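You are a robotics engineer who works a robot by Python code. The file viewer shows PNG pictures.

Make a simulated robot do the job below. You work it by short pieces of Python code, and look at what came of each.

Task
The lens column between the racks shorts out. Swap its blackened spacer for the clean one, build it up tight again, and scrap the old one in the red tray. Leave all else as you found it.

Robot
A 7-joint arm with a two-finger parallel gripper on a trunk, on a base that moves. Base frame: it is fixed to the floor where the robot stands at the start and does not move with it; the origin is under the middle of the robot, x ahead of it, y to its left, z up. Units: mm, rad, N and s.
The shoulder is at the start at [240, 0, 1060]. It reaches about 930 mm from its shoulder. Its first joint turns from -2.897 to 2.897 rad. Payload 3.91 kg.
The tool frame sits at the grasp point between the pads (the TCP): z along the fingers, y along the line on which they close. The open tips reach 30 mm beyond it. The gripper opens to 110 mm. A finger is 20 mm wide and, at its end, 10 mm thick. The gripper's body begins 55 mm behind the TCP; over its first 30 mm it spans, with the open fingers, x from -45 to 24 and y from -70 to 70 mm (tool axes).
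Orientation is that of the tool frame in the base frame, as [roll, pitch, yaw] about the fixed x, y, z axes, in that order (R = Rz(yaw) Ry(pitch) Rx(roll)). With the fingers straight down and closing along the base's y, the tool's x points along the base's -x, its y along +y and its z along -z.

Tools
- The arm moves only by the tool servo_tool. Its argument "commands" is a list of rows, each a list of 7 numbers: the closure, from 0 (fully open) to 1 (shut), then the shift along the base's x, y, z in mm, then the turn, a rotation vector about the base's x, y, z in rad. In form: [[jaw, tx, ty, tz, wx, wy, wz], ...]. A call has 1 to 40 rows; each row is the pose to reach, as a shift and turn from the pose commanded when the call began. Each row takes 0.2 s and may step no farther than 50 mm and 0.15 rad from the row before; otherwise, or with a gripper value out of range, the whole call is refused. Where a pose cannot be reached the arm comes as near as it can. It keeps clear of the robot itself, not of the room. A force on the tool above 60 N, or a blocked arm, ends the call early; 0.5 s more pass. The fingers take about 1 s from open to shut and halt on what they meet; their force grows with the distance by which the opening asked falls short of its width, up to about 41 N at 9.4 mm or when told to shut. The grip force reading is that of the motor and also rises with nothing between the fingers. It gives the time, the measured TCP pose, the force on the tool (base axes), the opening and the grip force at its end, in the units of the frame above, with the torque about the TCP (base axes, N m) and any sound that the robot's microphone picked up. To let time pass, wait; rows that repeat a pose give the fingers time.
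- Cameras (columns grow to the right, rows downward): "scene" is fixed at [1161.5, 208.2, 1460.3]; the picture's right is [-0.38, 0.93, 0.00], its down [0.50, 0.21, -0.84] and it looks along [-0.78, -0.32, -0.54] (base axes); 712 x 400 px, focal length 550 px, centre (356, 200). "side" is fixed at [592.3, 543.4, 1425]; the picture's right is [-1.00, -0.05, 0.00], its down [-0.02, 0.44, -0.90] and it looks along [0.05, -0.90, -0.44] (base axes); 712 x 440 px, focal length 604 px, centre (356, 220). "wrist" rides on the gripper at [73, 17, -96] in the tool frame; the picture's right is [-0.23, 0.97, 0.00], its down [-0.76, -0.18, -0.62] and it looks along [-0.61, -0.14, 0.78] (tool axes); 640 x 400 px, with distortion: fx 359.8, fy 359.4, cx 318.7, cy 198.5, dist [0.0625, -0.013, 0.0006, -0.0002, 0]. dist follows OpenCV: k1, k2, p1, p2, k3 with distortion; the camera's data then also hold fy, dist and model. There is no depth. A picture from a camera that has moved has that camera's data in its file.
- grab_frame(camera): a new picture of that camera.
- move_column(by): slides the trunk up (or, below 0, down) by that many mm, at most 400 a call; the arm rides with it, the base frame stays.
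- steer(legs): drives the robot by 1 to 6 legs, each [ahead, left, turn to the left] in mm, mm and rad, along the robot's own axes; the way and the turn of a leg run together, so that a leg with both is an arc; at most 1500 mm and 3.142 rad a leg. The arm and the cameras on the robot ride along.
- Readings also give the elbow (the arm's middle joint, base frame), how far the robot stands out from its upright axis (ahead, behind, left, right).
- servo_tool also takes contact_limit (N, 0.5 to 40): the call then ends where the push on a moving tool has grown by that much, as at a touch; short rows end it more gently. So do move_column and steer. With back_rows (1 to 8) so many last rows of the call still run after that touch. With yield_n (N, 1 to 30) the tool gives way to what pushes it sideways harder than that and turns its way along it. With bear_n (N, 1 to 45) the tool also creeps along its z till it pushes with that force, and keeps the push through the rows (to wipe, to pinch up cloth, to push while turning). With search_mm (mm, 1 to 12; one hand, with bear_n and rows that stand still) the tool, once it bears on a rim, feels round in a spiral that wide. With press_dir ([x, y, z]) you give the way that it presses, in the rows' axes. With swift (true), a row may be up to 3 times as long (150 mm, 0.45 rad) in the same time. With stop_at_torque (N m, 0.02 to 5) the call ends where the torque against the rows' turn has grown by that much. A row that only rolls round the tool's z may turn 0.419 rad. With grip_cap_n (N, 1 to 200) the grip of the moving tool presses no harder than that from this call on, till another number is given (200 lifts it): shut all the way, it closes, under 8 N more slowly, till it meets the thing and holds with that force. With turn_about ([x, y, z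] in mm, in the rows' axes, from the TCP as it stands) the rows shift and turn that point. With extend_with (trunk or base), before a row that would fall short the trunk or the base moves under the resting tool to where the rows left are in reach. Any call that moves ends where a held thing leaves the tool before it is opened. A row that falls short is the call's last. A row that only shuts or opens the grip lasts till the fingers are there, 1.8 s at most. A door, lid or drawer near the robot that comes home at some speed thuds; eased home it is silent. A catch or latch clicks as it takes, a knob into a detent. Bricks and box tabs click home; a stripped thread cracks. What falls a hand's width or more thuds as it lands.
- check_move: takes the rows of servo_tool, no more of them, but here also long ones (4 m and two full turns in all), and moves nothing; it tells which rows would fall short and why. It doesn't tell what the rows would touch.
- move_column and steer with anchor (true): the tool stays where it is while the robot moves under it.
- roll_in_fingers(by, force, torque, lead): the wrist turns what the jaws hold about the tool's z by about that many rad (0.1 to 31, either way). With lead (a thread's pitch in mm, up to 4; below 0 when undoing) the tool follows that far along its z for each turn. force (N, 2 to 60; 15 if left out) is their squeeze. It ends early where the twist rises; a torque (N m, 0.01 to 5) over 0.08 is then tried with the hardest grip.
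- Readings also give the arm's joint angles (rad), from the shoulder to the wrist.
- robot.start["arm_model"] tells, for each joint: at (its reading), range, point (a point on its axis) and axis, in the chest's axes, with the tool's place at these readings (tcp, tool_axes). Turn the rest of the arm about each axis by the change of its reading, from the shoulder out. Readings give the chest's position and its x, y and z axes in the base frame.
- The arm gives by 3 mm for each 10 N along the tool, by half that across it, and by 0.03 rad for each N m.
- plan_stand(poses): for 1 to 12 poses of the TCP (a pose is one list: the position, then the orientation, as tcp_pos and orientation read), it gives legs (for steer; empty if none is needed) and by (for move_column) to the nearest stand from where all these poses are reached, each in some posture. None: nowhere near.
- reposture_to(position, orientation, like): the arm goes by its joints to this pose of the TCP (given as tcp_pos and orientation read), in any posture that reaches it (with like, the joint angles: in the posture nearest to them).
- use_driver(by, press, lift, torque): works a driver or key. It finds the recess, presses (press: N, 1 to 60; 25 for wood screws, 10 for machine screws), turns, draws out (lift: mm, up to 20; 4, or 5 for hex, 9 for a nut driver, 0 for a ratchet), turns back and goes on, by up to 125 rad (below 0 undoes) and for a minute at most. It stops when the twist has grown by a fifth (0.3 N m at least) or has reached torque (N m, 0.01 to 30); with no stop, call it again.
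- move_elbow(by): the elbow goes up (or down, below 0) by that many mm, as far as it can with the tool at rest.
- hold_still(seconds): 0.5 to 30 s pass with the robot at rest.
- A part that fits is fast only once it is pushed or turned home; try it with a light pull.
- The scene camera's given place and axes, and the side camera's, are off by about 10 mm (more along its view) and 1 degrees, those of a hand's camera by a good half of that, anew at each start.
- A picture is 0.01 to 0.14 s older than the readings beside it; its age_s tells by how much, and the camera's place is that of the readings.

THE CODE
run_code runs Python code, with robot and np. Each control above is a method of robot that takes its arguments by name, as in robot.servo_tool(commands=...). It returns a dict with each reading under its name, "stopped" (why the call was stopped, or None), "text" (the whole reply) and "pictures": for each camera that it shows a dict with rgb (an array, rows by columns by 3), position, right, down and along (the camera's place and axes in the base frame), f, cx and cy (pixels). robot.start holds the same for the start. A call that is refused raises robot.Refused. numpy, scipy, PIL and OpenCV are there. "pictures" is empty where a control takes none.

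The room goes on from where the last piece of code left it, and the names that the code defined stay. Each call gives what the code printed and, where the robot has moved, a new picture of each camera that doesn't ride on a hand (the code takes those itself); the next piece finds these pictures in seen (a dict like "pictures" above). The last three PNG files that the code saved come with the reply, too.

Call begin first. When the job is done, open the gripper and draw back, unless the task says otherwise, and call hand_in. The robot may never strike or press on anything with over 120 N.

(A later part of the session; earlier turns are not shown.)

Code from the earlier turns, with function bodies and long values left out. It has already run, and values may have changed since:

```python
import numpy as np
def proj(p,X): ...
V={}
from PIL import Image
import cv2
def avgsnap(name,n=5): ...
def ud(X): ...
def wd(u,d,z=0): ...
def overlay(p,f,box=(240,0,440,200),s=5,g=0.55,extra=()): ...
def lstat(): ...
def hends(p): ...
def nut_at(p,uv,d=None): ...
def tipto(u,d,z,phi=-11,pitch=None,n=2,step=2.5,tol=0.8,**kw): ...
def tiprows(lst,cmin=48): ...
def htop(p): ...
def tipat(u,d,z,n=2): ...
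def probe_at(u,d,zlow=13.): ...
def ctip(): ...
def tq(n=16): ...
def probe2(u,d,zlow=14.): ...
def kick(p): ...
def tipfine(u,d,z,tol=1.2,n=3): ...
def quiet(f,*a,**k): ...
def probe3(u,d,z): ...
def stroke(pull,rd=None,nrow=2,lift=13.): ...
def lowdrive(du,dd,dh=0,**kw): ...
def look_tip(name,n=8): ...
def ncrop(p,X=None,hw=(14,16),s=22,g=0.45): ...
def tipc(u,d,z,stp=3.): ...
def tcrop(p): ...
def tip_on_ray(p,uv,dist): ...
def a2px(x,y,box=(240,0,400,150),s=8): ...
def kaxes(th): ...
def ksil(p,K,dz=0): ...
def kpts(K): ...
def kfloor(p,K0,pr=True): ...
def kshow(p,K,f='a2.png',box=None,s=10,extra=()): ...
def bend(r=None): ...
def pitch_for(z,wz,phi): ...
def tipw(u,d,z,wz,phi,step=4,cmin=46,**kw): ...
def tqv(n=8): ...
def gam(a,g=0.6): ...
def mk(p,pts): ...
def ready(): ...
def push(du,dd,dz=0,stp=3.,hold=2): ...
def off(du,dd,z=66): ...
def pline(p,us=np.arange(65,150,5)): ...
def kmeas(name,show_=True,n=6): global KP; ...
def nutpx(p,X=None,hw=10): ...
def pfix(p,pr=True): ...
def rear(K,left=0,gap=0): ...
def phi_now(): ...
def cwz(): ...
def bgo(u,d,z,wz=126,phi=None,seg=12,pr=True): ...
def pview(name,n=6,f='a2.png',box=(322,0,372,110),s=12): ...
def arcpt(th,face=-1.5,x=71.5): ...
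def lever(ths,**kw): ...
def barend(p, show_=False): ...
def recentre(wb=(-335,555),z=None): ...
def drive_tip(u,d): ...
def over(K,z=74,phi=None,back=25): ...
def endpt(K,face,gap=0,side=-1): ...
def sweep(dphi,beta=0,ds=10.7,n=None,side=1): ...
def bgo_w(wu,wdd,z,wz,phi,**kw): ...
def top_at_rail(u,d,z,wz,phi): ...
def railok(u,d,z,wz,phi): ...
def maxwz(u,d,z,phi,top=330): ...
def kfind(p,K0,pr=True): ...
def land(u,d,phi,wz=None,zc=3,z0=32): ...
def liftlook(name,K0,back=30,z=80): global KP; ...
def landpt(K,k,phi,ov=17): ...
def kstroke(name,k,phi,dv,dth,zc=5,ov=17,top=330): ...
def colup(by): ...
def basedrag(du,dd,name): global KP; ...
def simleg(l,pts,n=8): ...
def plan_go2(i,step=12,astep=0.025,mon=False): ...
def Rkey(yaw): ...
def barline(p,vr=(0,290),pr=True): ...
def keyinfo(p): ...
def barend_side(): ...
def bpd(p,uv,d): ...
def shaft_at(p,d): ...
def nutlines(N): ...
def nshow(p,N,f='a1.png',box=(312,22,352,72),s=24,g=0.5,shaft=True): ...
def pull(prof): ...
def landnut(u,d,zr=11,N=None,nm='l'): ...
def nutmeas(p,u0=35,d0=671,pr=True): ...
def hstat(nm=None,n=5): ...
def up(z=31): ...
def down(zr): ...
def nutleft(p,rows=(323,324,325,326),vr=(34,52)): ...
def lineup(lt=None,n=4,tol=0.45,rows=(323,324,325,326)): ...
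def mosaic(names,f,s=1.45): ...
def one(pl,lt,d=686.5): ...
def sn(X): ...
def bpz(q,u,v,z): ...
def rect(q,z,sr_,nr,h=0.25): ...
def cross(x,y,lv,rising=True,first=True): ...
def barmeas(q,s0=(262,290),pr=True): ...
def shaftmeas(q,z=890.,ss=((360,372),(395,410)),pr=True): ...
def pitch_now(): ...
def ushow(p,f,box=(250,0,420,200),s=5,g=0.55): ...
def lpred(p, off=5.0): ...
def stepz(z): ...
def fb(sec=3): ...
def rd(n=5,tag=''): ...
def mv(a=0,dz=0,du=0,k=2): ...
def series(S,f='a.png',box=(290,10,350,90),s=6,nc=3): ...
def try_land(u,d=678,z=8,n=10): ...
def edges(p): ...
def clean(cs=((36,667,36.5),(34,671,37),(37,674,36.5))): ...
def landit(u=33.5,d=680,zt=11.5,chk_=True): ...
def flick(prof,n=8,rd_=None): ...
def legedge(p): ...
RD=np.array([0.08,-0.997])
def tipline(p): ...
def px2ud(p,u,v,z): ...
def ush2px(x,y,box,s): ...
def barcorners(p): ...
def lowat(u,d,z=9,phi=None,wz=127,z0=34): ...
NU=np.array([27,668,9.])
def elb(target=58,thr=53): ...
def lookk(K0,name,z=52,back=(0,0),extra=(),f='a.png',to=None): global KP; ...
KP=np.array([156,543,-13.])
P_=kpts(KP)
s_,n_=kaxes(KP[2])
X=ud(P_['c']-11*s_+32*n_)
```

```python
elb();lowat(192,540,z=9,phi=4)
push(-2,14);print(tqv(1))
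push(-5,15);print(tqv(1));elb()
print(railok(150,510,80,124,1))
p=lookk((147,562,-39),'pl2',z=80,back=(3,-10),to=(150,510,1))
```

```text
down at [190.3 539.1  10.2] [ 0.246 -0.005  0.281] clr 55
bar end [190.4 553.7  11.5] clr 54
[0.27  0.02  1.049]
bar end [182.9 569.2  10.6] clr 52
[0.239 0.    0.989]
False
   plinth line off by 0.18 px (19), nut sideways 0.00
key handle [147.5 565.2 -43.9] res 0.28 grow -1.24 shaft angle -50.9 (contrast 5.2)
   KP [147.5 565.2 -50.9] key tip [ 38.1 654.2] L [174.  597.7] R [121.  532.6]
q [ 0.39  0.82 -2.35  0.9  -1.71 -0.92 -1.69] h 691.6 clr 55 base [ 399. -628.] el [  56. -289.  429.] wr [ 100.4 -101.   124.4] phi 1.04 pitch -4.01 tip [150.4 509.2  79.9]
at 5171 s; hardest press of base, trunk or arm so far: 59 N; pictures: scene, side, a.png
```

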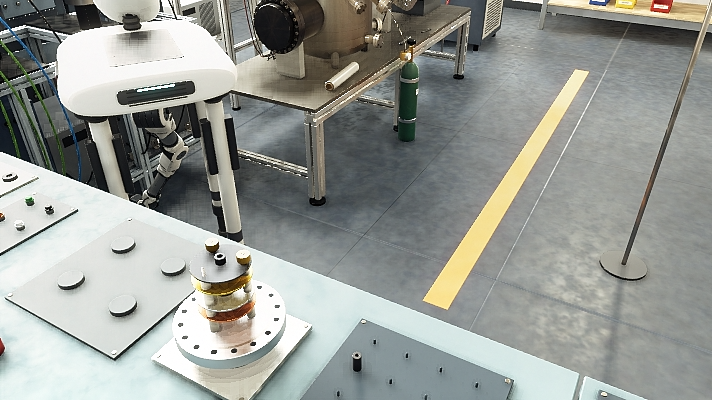

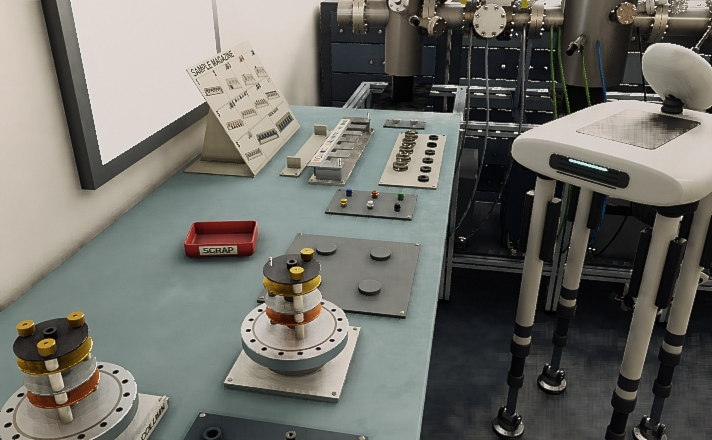

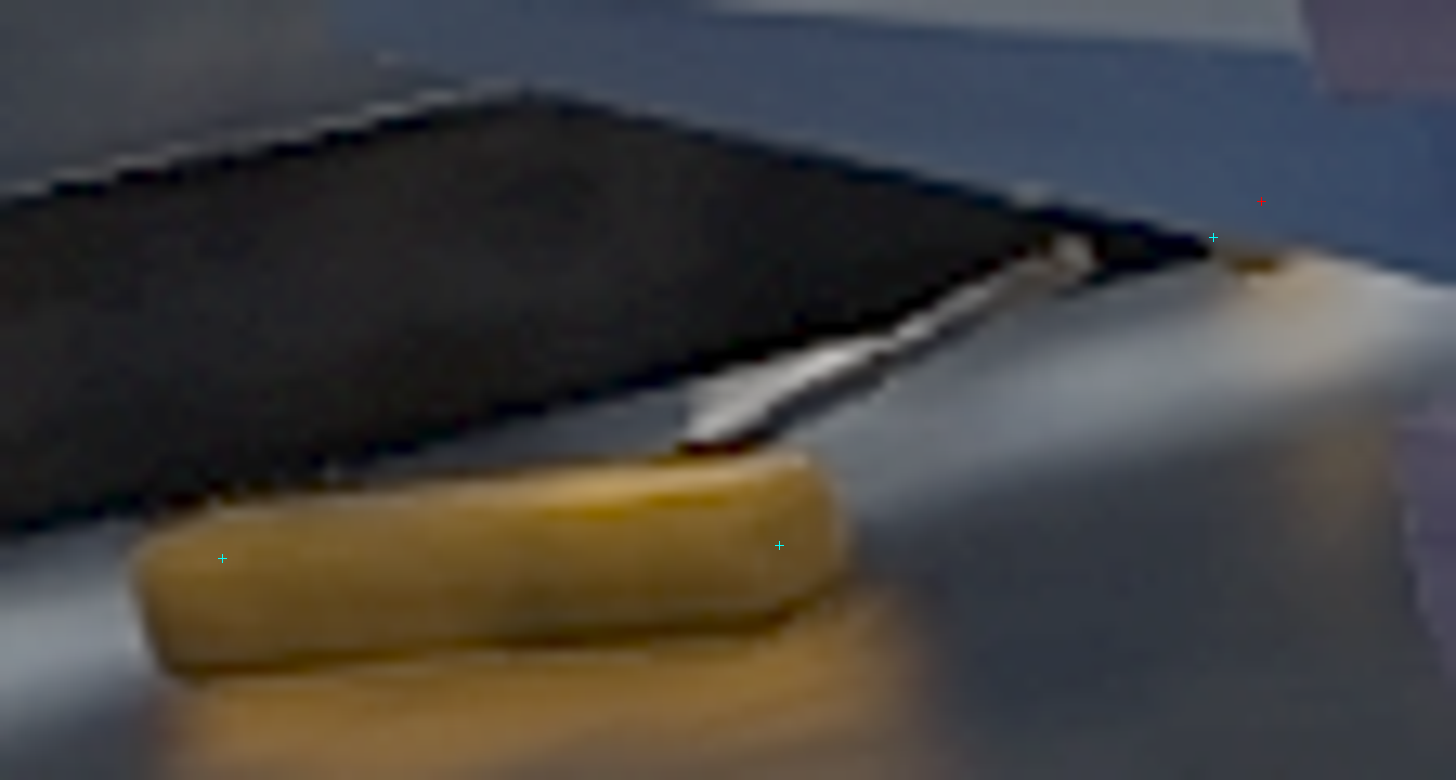

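```python
print(railok(60,505,50,124,-6),railok(150,510,55,124,1))
bgo(150,510,52,124,1,seg=20,pr=False);elb()
bgo(70,505,50,124,-6,seg=20);elb()
p=pfix(avgsnap('pl3',8));V['pl3']=p
K,ths=kfloor(p,(147.5,565,-42));
P_=kpts(K);uv=np.array([proj(p,x) for x in(P_['tip'],P_['L'],P_['R'],wd(*NU))]);print(uv.round(0),ud(p['position']))
lo=np.maximum(uv.min(0)-[16,16],0).astype(int);hi=(uv.max(0)+[16,16]).astype(int)
overlay(p,'a.png',(lo[0],lo[1],hi[0],hi[1]),s=14,extra=[(P_[k],(0,255,255)) for k in('tip','L','R')]+[(wd(*NU),(255,0,0))])
```

```text
True True
min clr 44
q [ 0.46  0.78 -2.26  0.9  -1.71 -0.83 -1.75] h 691.7 clr 46 base [ 399. -628.] el [  56. -307.  419.] wr [  95.1 -103.8  123.4] phi -6.11 pitch -6.68 tip [ 69.  505.2  50.6]
   plinth line off by 0.20 px (12), nut sideways 0.00
key handle [136.  431.7 -93.6] res 0.56 grow 0.45 shaft angle -103.9 (contrast 0.9)
[[304. 135.]
 [280.  10.]
 [260.  18.]
 [322.  59.]] [174.36650589   0.96520733 129.9       ]
at 5180 s; hardest press of base, trunk or arm so far: 59 N; pictures: scene, side
```

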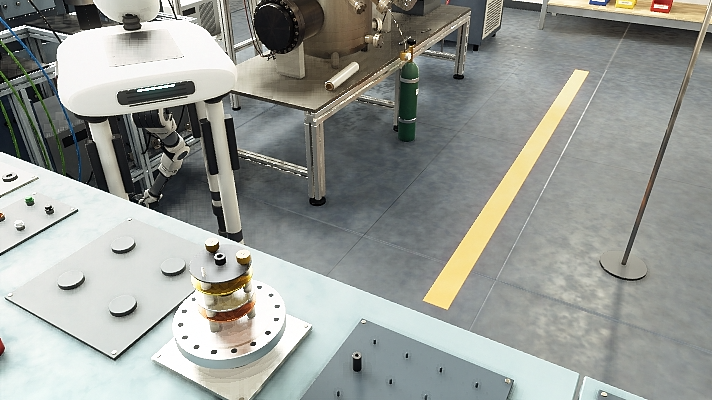

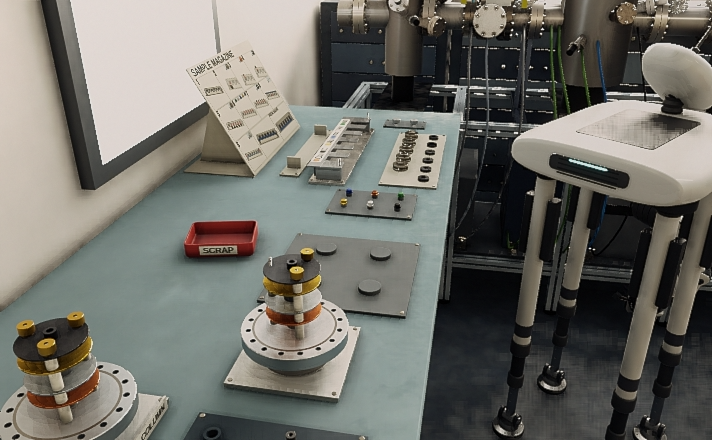

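```python
KP=np.array([147.5,563,-40.])
P_=kpts(KP)
overlay(V['pl3'],'a.png',(285,0,345,100),s=15,extra=[(P_[k],(0,255,255)) for k in('tip','L','R')]+[(wd(*NU),(255,0,0))]+[(wd(u,679,0),(0,255,0)) for u in (20,30,40,50,60,70,80)])
print(ud(P_['tip']));lstat()
```

```text
[ 56.86694703 671.01226648   8.        ]
q [ 0.42  0.82 -2.34  0.9  -1.59 -0.88 -1.76] h 691.8 clr 54 base [ 399. -628.] el [  54. -295.  427.] wr [  94.8 -103.7  123.6] phi -6.11 pitch -6.68 tip [ 68.7 505.2  50.8]
at 5180 s; hardest press of base, trunk or arm so far: 59 N; pictures: a.png
```

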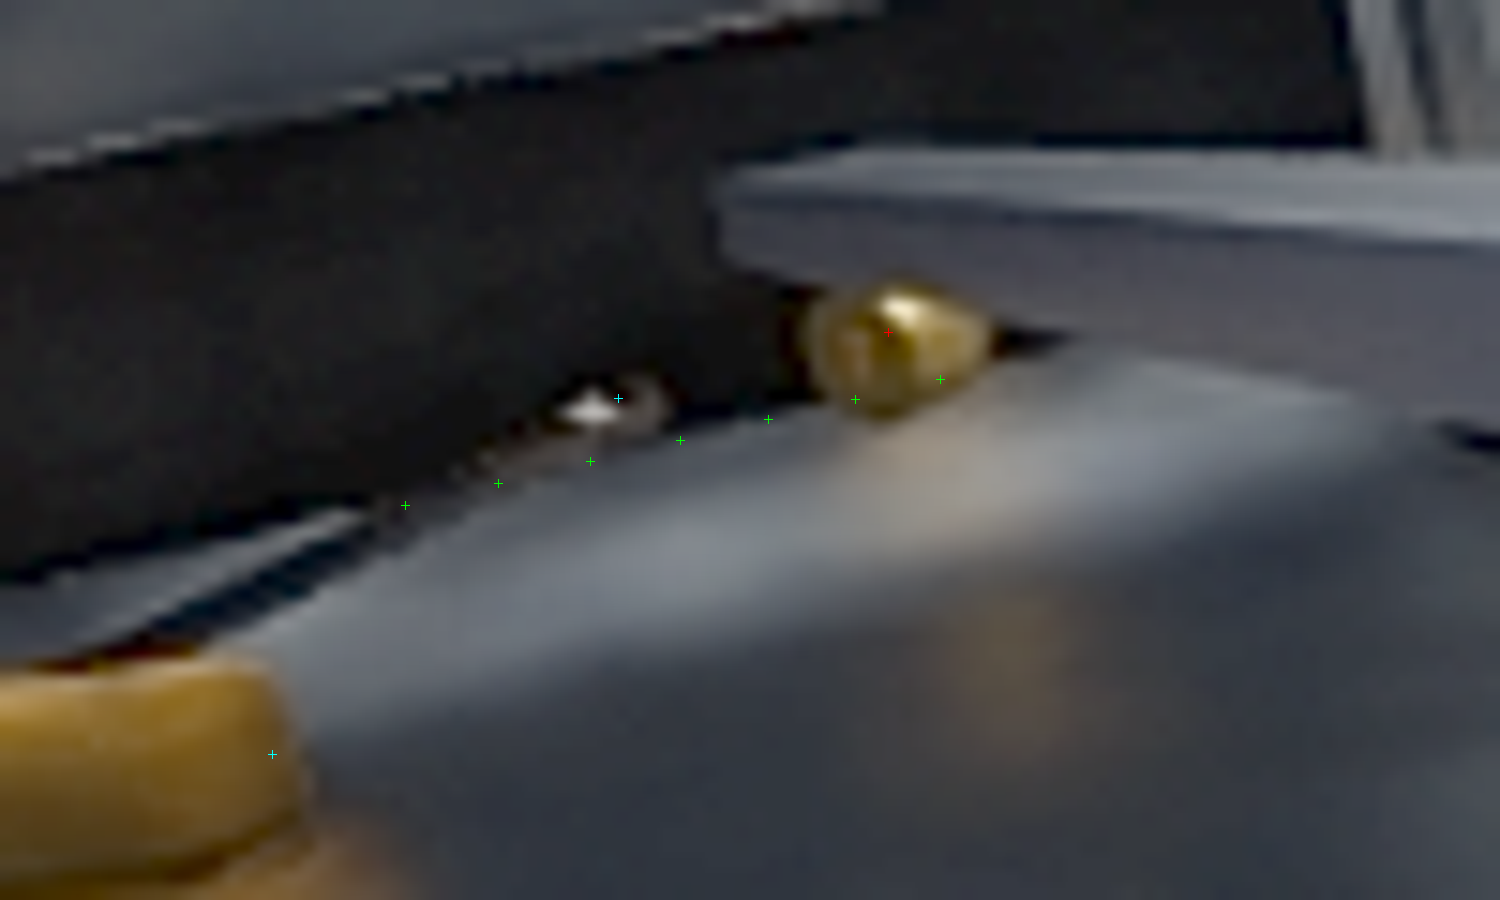

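```python
def nutcrop(p,c=None,w=(34,22),s=9,g=0.55,marks=True):
    c=wd(*(NU if c is None else c));uv=proj(p,c);x0=int(round(uv[0]))-w[1];y0=max(0,int(round(uv[1]))-w[0]);box=(x0,y0,x0+2*w[1],y0+2*w[0])
    a=(255*(p['rgb'][box[1]:box[3],box[0]:box[2]].astype(float)/255)**g).astype(np.uint8);a=np.array(Image.fromarray(a).resize((a.shape[1]*s,a.shape[0]*s),Image.BICUBIC))
    if marks:
        for X,col in [(c,(255,0,0))]+[(wd(u,679,0),(0,255,0)) for u in (0,20,40,60)]:
            q=(proj(p,X)-box[:2]+.5)*s;cv2.drawMarker(a,(int(q[0]),int(q[1])),col,cv2.MARKER_CROSS,7,1)
    return np.rot90(a).copy()
def grid(ims,f='a.png',nc=3):
    h=max(i.shape[0] for i in ims);w=max(i.shape[1] for i in ims);nr=(len(ims)+nc-1)//nc;A=np.zeros((nr*(h+4),nc*(w+4),3),np.uint8)
    for k,i in enumerate(ims): A[(k//nc)*(h+4):(k//nc)*(h+4)+i.shape[0],(k%nc)*(w+4):(k%nc)*(w+4)+i.shape[1]]=i
    Image.fromarray(A).save(f)
def psnap(name,n=5):
    p=avgsnap(name,n)
    try: p=pfix(p,pr=False)
    except Exception as e: print('pfix',e)
    V[name]=p;return p
bgo(165,532,40,126,4,seg=20);elb()
lowat(163,538,z=9,phi=4);ims=[nutcrop(psnap('pm0'))]
push(-3,13);print(tqv(1));ims.append(nutcrop(psnap('pm1')))
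push(-3.7,4.7,stp=1.5);print(tqv(1));ims.append(nutcrop(psnap('pm2')))
push(-3.7,4.7,stp=1.5);print(tqv(1));ims.append(nutcrop(psnap('pm3')))
grid(ims,nc=2);lstat()
```

```text
min clr 47
q [ 0.29  0.81 -2.27  0.75 -1.84 -0.83 -1.52] h 691.6 clr 55 base [ 399. -628.] el [  74. -272.  427.] wr [ 84.7 -70.6 126.1] phi 3.99 pitch -7.78 tip [165.7 532.   41.8]
down at [161.2 539.2   9.4] [0.269 0.    0.612] clr 54
bar end [159.7 550.6  10.4] clr 54
[ 0.231  0.05  -0.239]
bar end [156.5 557.3  12.9] clr 53
[ 0.27   0.06  -0.659]
bar end [152.6 559.9   9.1] clr 51
[ 0.26   0.03  -0.024]
q [ 0.07  0.78 -2.25  0.44 -1.84 -0.84 -1.29] h 691.7 clr 51 base [ 399. -628.] el [ 121. -239.  420.] wr [ 73.1 -37.9 123.9] phi 3.88 pitch -10.66 tip [152.6 559.9   9. ]
at 5201 s; hardest press of base, trunk or arm so far: 59 N; pictures: scene, side, a.png
```

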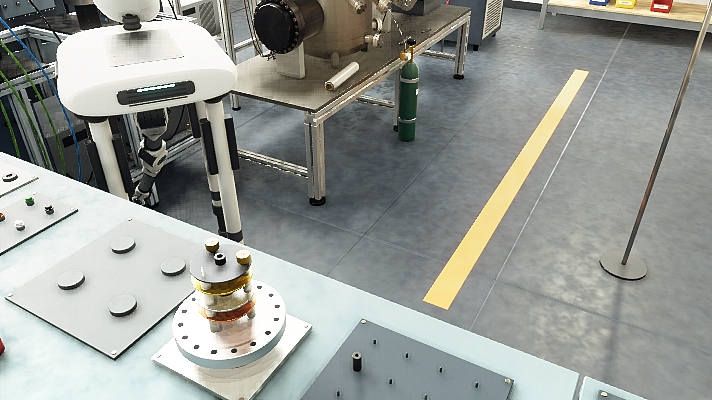

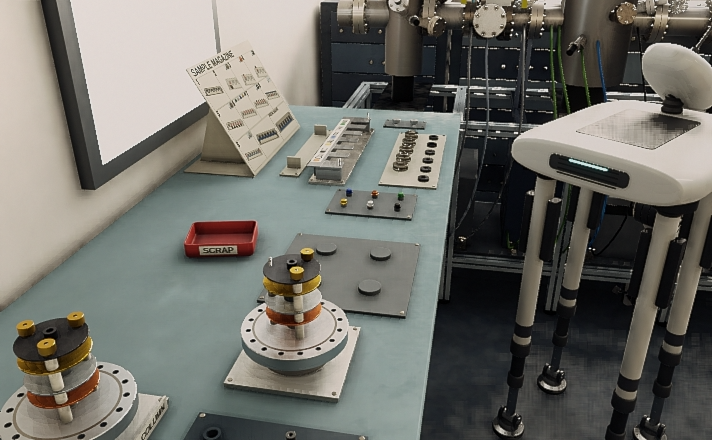

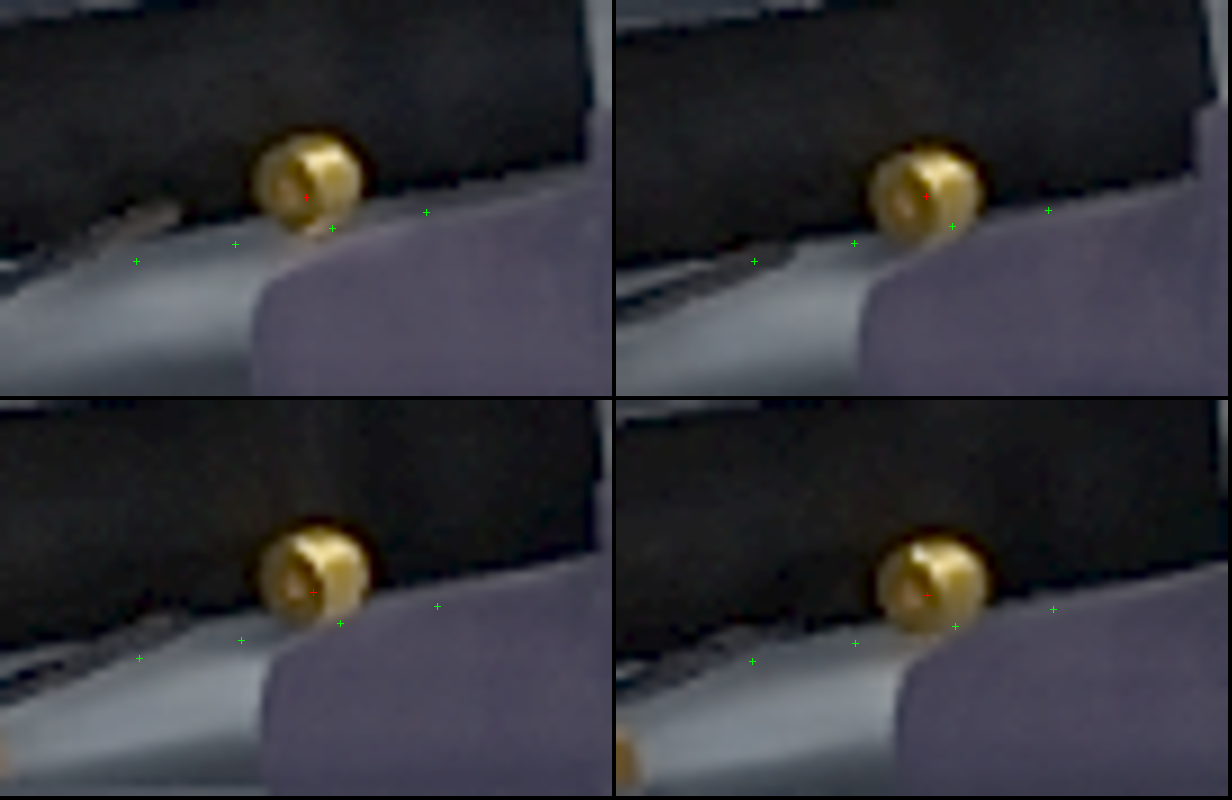

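```python
ims=[]
for n in ['pm0','pm1','pm2','pm3']:
    p=V[n];ims.append(nutcrop(p,c=(105,600,8),w=(55,28),s=8,marks=False))
    print(n,ud(p['position']).round(1),proj(p,wd(105,600,8)).round(0))
grid(ims,nc=2)
```

```text
pm0 [179.   32.6 123.8] [343.  89.]
pm1 [177.4  43.5 125.3] [342.  90.]
pm2 [171.9  49.4 125.5] [339.  87.]
pm3 [168.4  51.1 125.3] [340.  84.]
at 5201 s; hardest press of base, trunk or arm so far: 59 N; pictures: a.png
```

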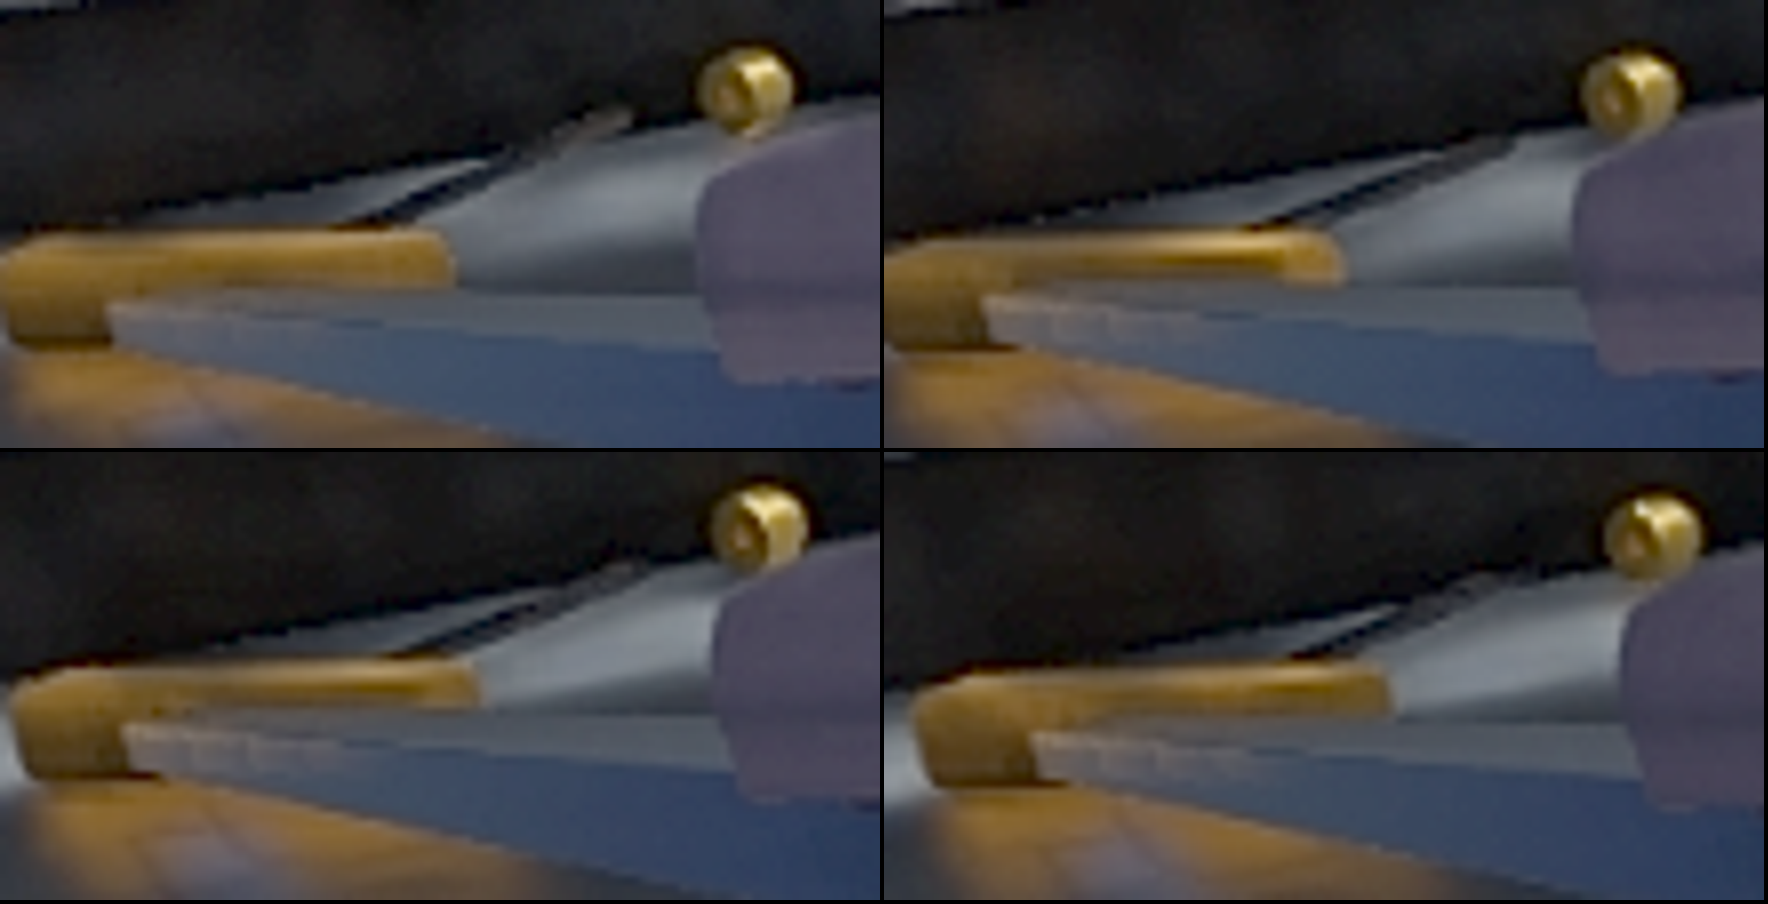

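```python
def klook(name,K0,to=(135,520,0),back=(4,-10),z=34,f='a.png'):
    global KP
    if back!=(0,0): quiet(push,*back)
    c=ctip()
    if c[2]<29: quiet(tipc,c[0],c[1],30)
    elb();bgo(to[0],to[1],z,124,to[2],seg=20,pr=False);elb()
    p=psnap(name,8);K,ths=kfloor(p,K0,pr=False);K,ths=kfloor(p,K);KP=K.copy();P_=kpts(KP);print('KP',KP.round(1),'tip',ud(P_['tip']).round(1))
    uv=np.array([proj(p,x) for x in(P_['tip'],P_['L'],P_['R'],wd(*NU))]);lo=np.maximum(uv.min(0)-[14,14],0).astype(int);hi=(uv.max(0)+[14,14]).astype(int)
    s=int(min(16,1500/(hi[1]-lo[1])));overlay(p,f,(lo[0],lo[1],hi[0],hi[1]),s=s,extra=[(P_[k],(0,255,255)) for k in('tip','L','R')]+[(wd(*NU),(255,0,0))]+[(wd(u,679,0),(0,255,0)) for u in (20,40,60,80)]);lstat();return p
p=klook('pn0',(140,565,-37),to=(140,440,1),z=12+18)
```

```text
key handle [145.7 468.2 -59.4] res 0.23 grow 0.10 shaft angle -69.9 (contrast 5.7)
KP [145.7 468.2 -59.4] tip [ 24.4 540.    8. ]
q [ 0.56  0.87 -2.52  1.09 -1.66 -0.92 -1.78] h 692.9 clr 59 base [ 399. -628.] el [  22. -326.  440.] wr [  91.4 -164.   123.2] phi 0.78 pitch -8.52 tip [138.5 441.1  31.1]
at 5212 s; hardest press of base, trunk or arm so far: 59 N; pictures: scene, side, a.png
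```

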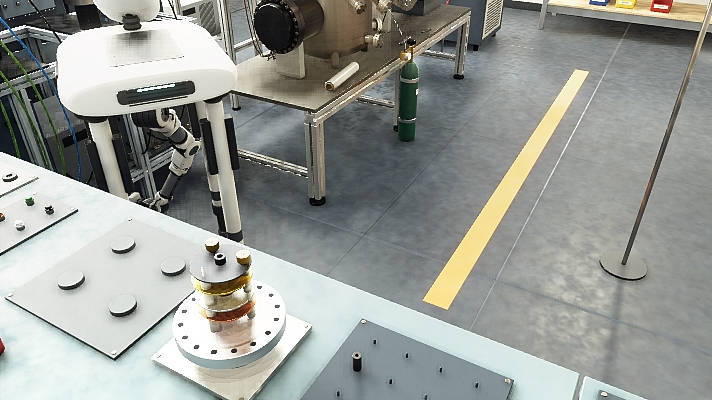

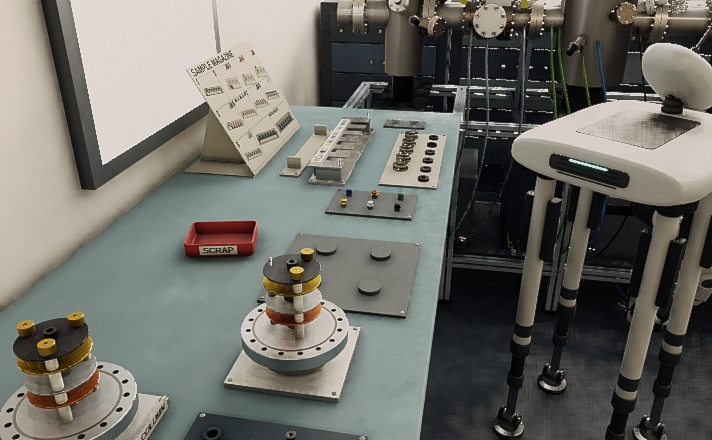

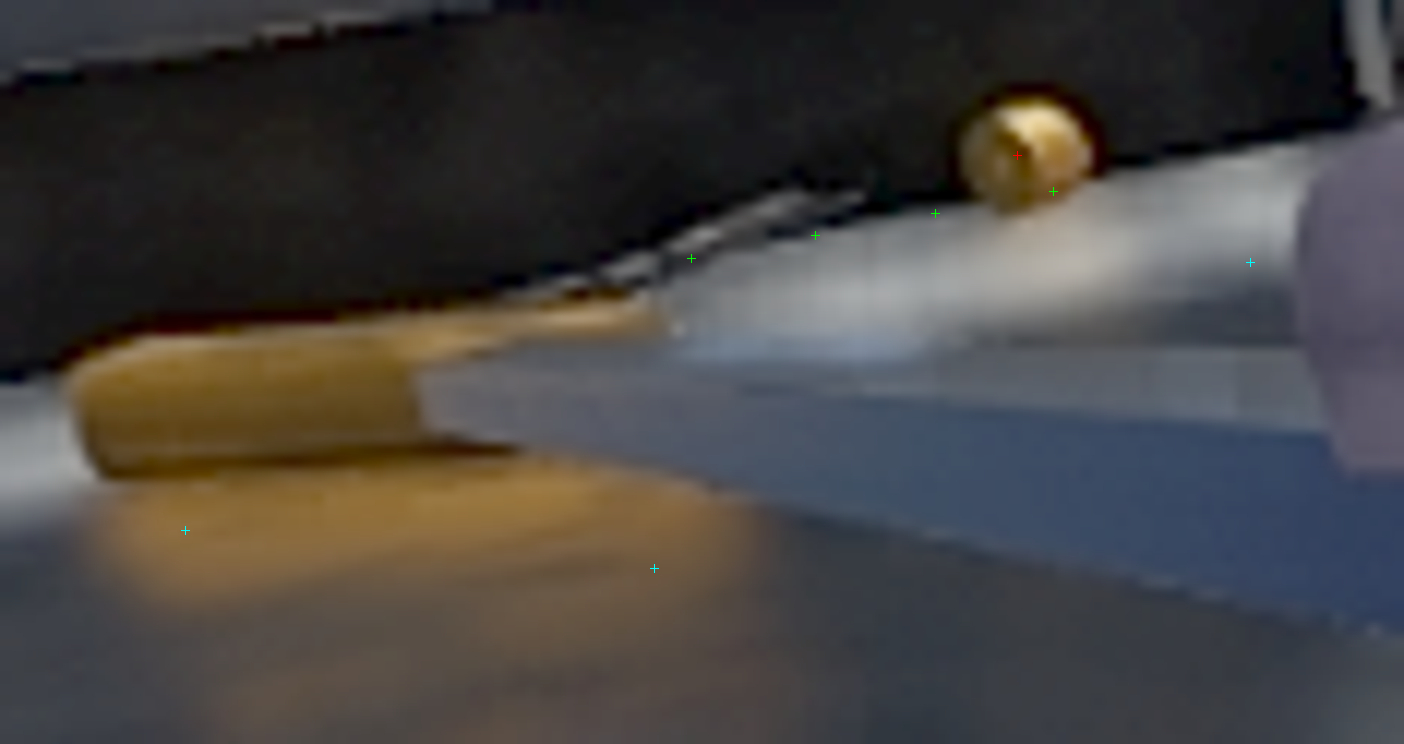

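```python
p=klook('pn1',(140,565,-37),to=(140,515,1),z=58,back=(0,0))
```

```text
key handle [140.  517.9 -45.4] res 0.43 grow -2.76 shaft angle -37.1 (contrast 7.2)
KP [140.  517.9 -45.4] tip [ 39.7 617.    8. ]
q [ 0.37  0.81 -2.32  0.85 -1.75 -0.88 -1.64] h 692.7 clr 54 base [ 399. -628.] el [  61. -287.  428.] wr [ 91.1 -93.5 123.7] phi 0.90 pitch -6.07 tip [139.6 514.8  57.4]
at 5219 s; hardest press of base, trunk or arm so far: 59 N; pictures: scene, side, a.png
```

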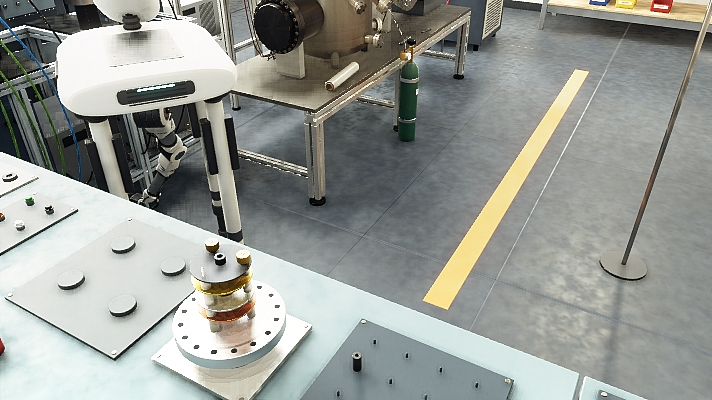

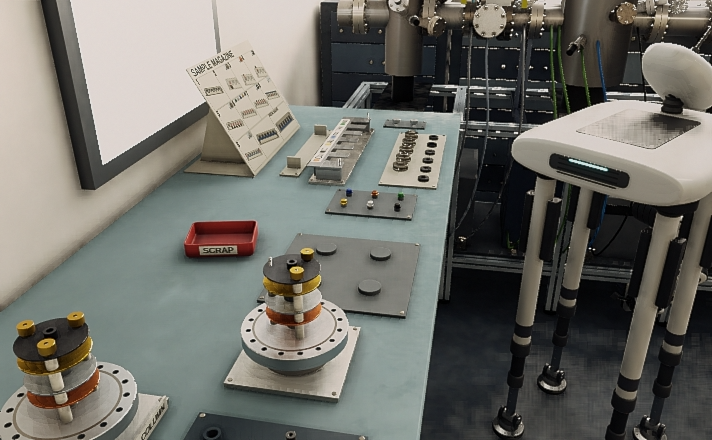

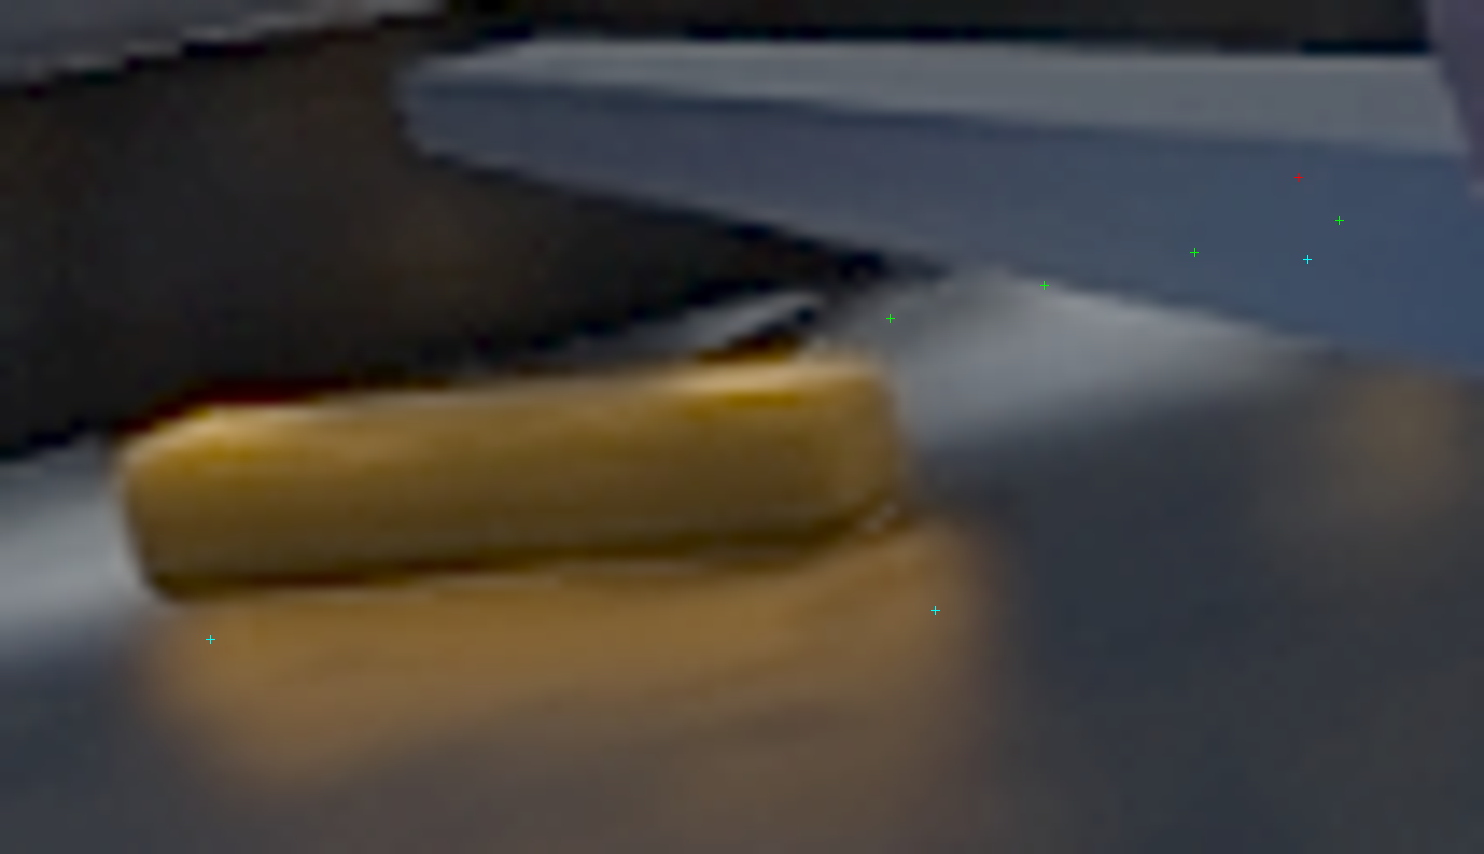

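```python
def kbox(K,hl=42,hw=11):
    s,n=kaxes(K[2]);c=wd(K[0],K[1],0);return np.array([c+a*hl*n+b*hw*s+[0,0,z] for a in(-1,1) for b in(-1,1) for z in(0,16)])
def kdraw(p,Ks,f='a.png',c=(105,600,8),w=(60,30),s=13,extra=()):
    c=wd(*c);uv=proj(p,c);x0=int(round(uv[0]))-w[1];y0=max(0,int(round(uv[1]))-w[0]);box=(x0,y0,x0+2*w[1],y0+2*w[0])
    a=(255*(p['rgb'][box[1]:box[3],box[0]:box[2]].astype(float)/255)**0.55).astype(np.uint8);a=np.array(Image.fromarray(a).resize((a.shape[1]*s,a.shape[0]*s),Image.BICUBIC))
    T=lambda X:tuple(int(v) for v in (proj(p,X)-box[:2]+.5)*s)
    for K,col in zip(Ks,[(0,255,255),(255,0,255),(255,255,255)]):
        B=kbox(K)
        for i in range(8):
            for j in range(i):
                if bin(i^j).count('1')==1: cv2.line(a,T(B[i]),T(B[j]),col,1)
        P_=kpts(K);cv2.line(a,T(P_['c']),T(P_['tip']),col,1)
    for X,col in [(wd(*NU),(255,0,0))]+[(wd(u,679,0),(0,255,0)) for u in (0,20,40,60,80)]+list(extra): cv2.drawMarker(a,T(X),col,cv2.MARKER_CROSS,7,1)
    a=np.rot90(a).copy()
    if f: Image.fromarray(a).save(f)
    return a
def Ktip(ut,th,dt=676.): 
    t=np.radians(th);return np.array([ut-141*np.sin(t),dt-141*np.cos(t),th])
K=Ktip(54,-37);print(K)
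kdraw(V['pn1'],[K],'a.png');kdraw(V['pn0'],[K],'a1.png')
```

```text
[138.85591826 563.39239308 -37.        ]
at 5219 s; hardest press of base, trunk or arm so far: 59 N; pictures: a.png, a1.png
```

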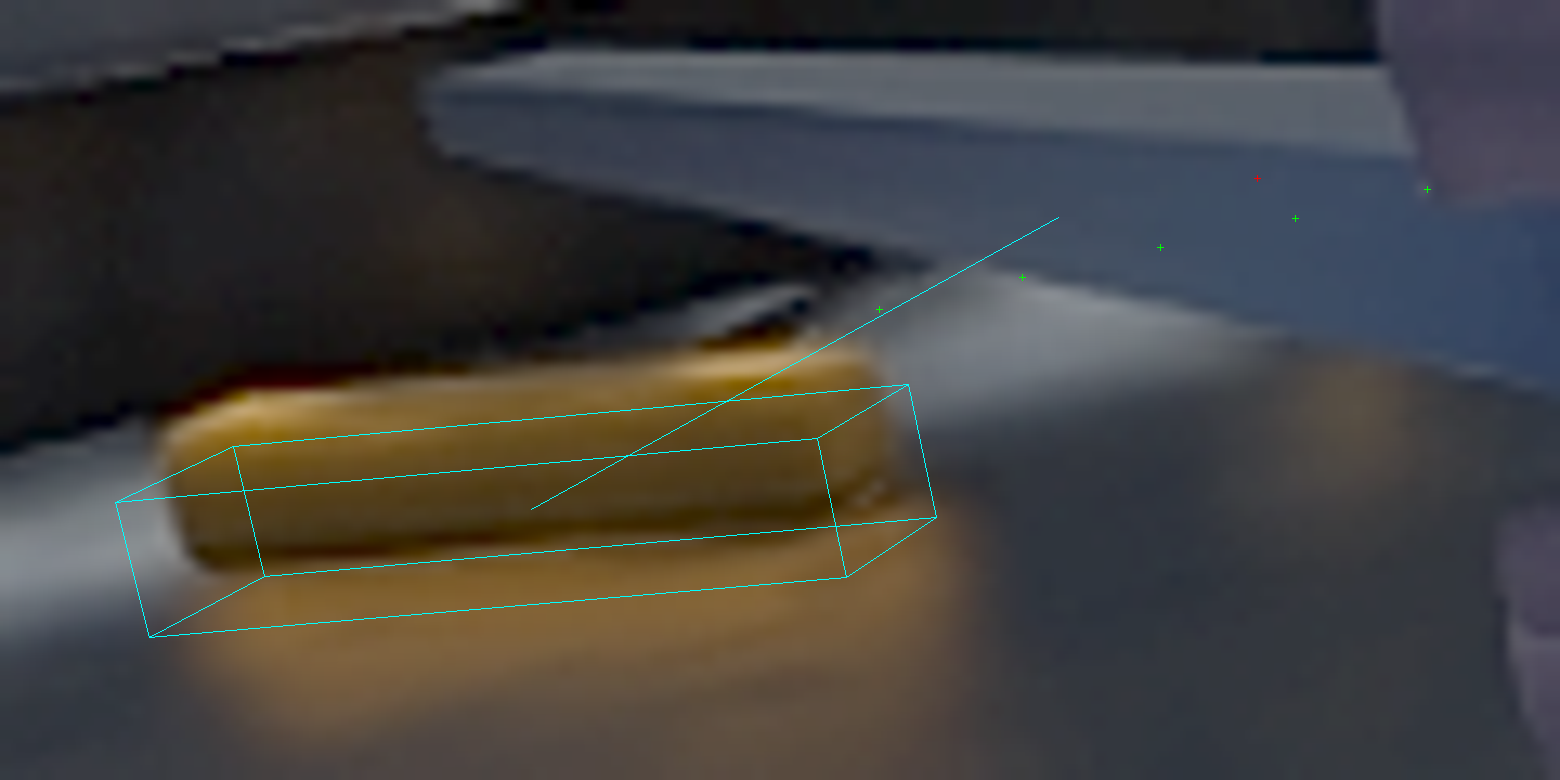

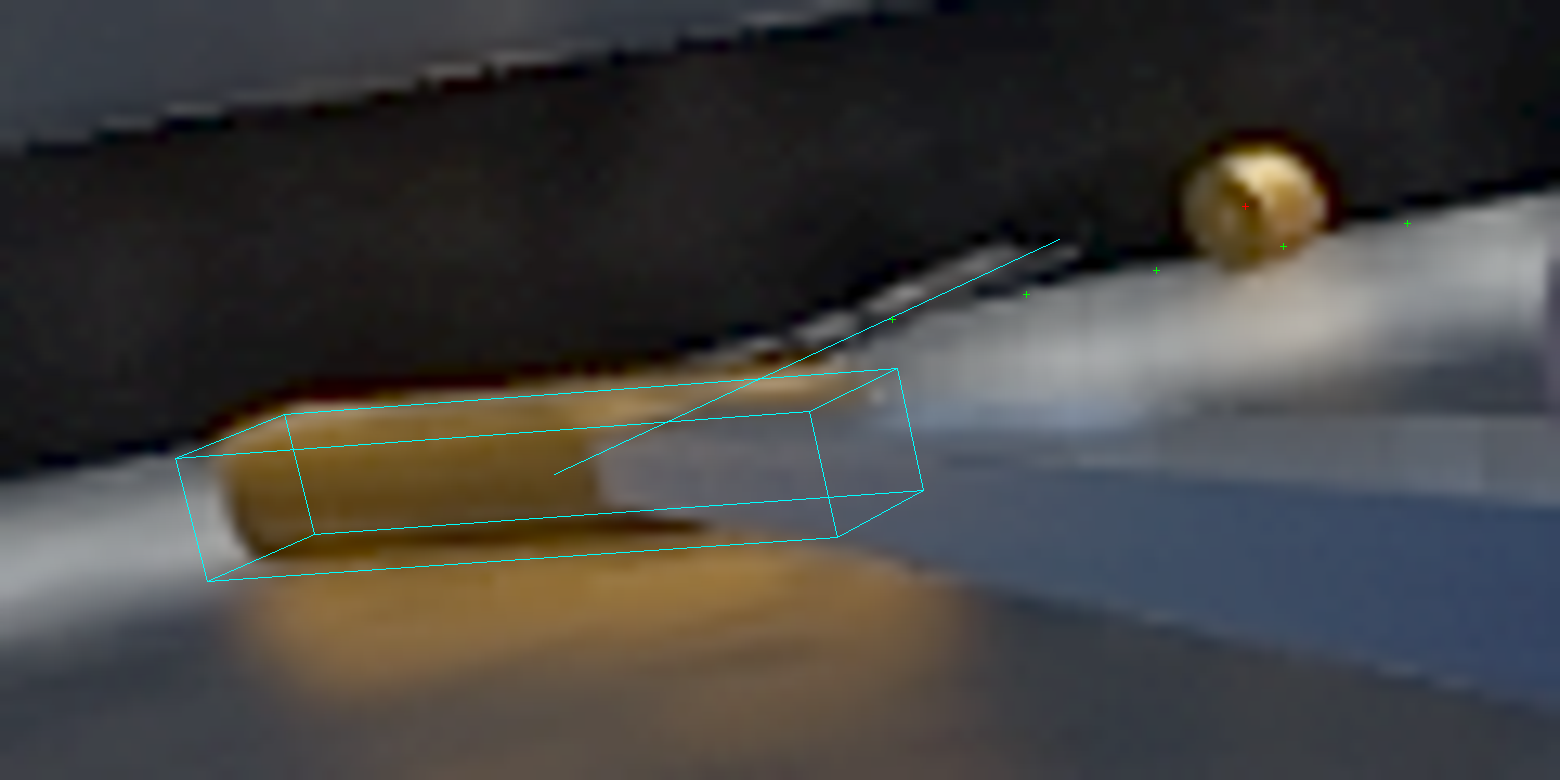

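```python
KP=Ktip(54,-37)
elb();lowat(153,543,z=8,phi=4);ims=[]
def step(du,dd,name,dz=0):
    t=push(du,dd,dz,stp=1.5);print('    tq',tqv(2));ims.append(nutcrop(psnap(name),c=(85,620,8),w=(50,22),s=8,marks=False))
ims.append(nutcrop(psnap('po0'),c=(85,620,8),w=(50,22),s=8,marks=False))
step(-7,10,'po1');step(-3.6,4.8,'po2');elb();step(-3.6,4.8,'po3')
grid(ims,nc=2);lstat()
```

```text
down at [154.6 541.7   7.3] [ 0.27  -0.03   0.578] clr 53
bar end [148.2 554.5   6.9] clr 52
    tq [ 0.265 -0.005  0.163]
bar end [145.8 556.9   8.8] clr 50
    tq [ 0.265  0.065 -0.443]
bar end [141.4 562.    7.5] clr 46
    tq [0.245 0.01  0.032]
q [-0.02  0.76 -2.29  0.29 -1.81 -0.87 -1.18] h 690.2 clr 43 base [ 399. -628.] el [ 141. -236.  412.] wr [ 61.5 -34.2 125.7] phi 3.92 pitch -11.10 tip [141.4 562.7   6.3]
at 5237 s; hardest press of base, trunk or arm so far: 59 N; pictures: scene, side, a.png
```

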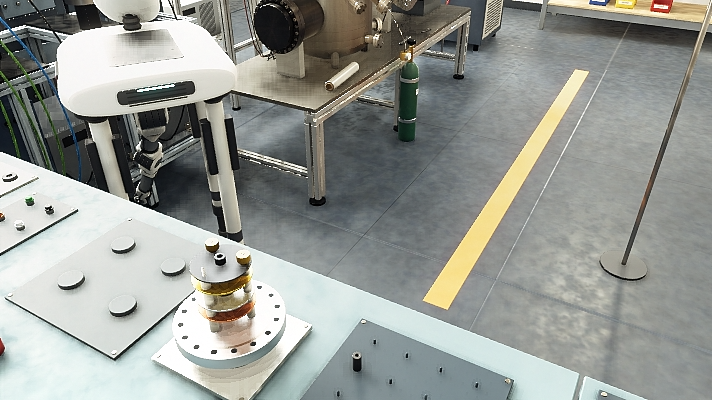

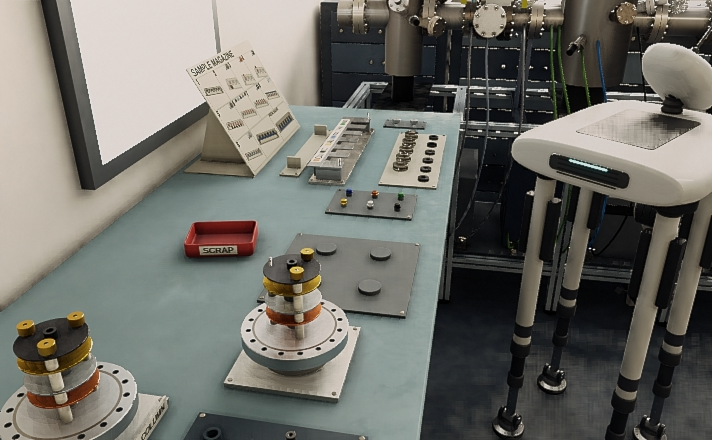

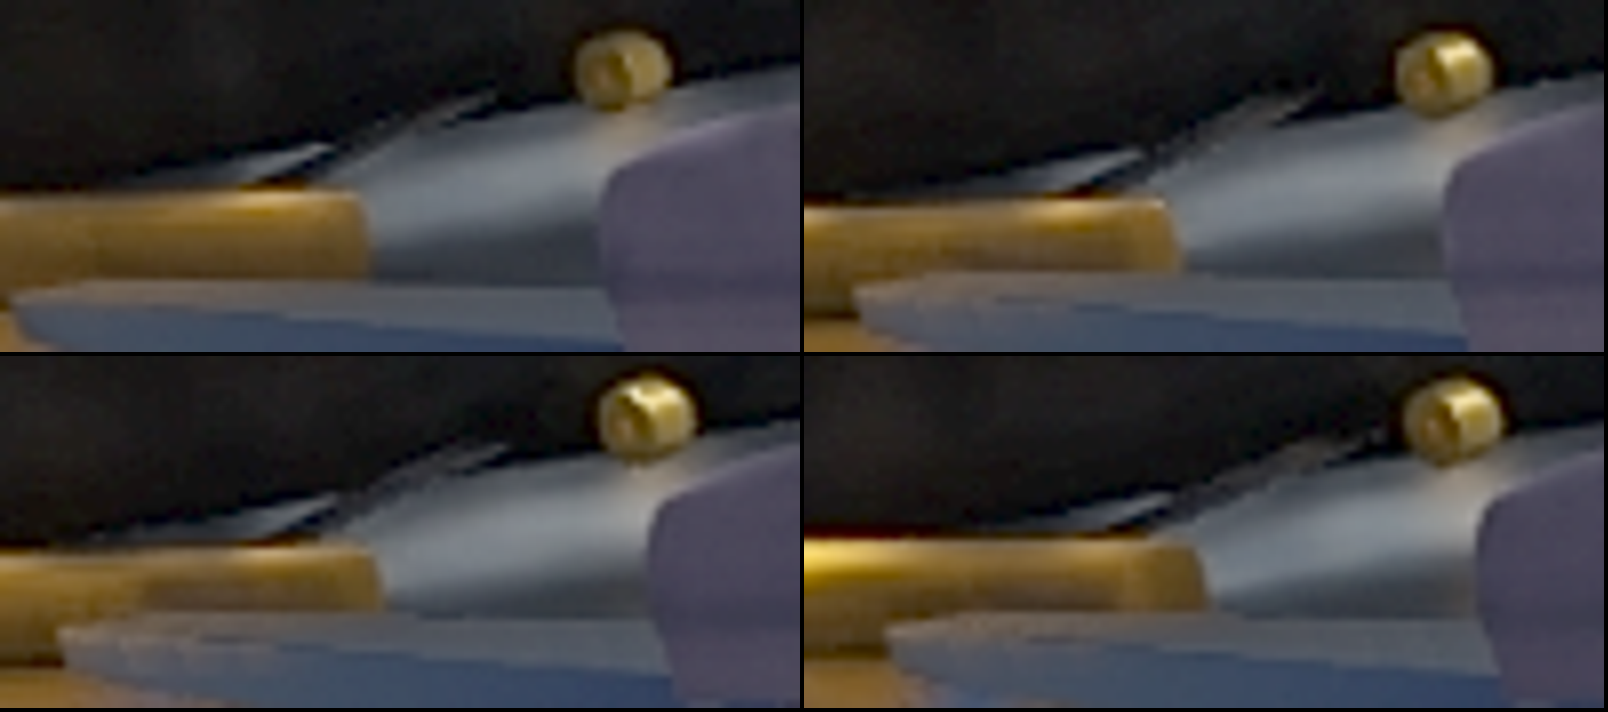

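```python
CE=ctip().copy();print(CE)
quiet(tiprows,[(1.5,-2,0),(3,-4,0),(4.5,-6,0),(6,-8,0),(6,-8,0)],cmin=38);lstat();print(elb())
```

```text
[141.61249156 561.35890995   6.        ]
q [ 0.12  0.79 -2.24  0.5  -1.87 -0.82 -1.32] h 689.6 clr 51 base [ 399. -628.] el [ 108. -246.  421.] wr [ 65.9 -43.  126. ] phi 3.92 pitch -11.10 tip [145.8 553.8   6.6]
57.364261298494014
at 5240 s; hardest press of base, trunk or arm so far: 59 N; pictures: scene, side
```

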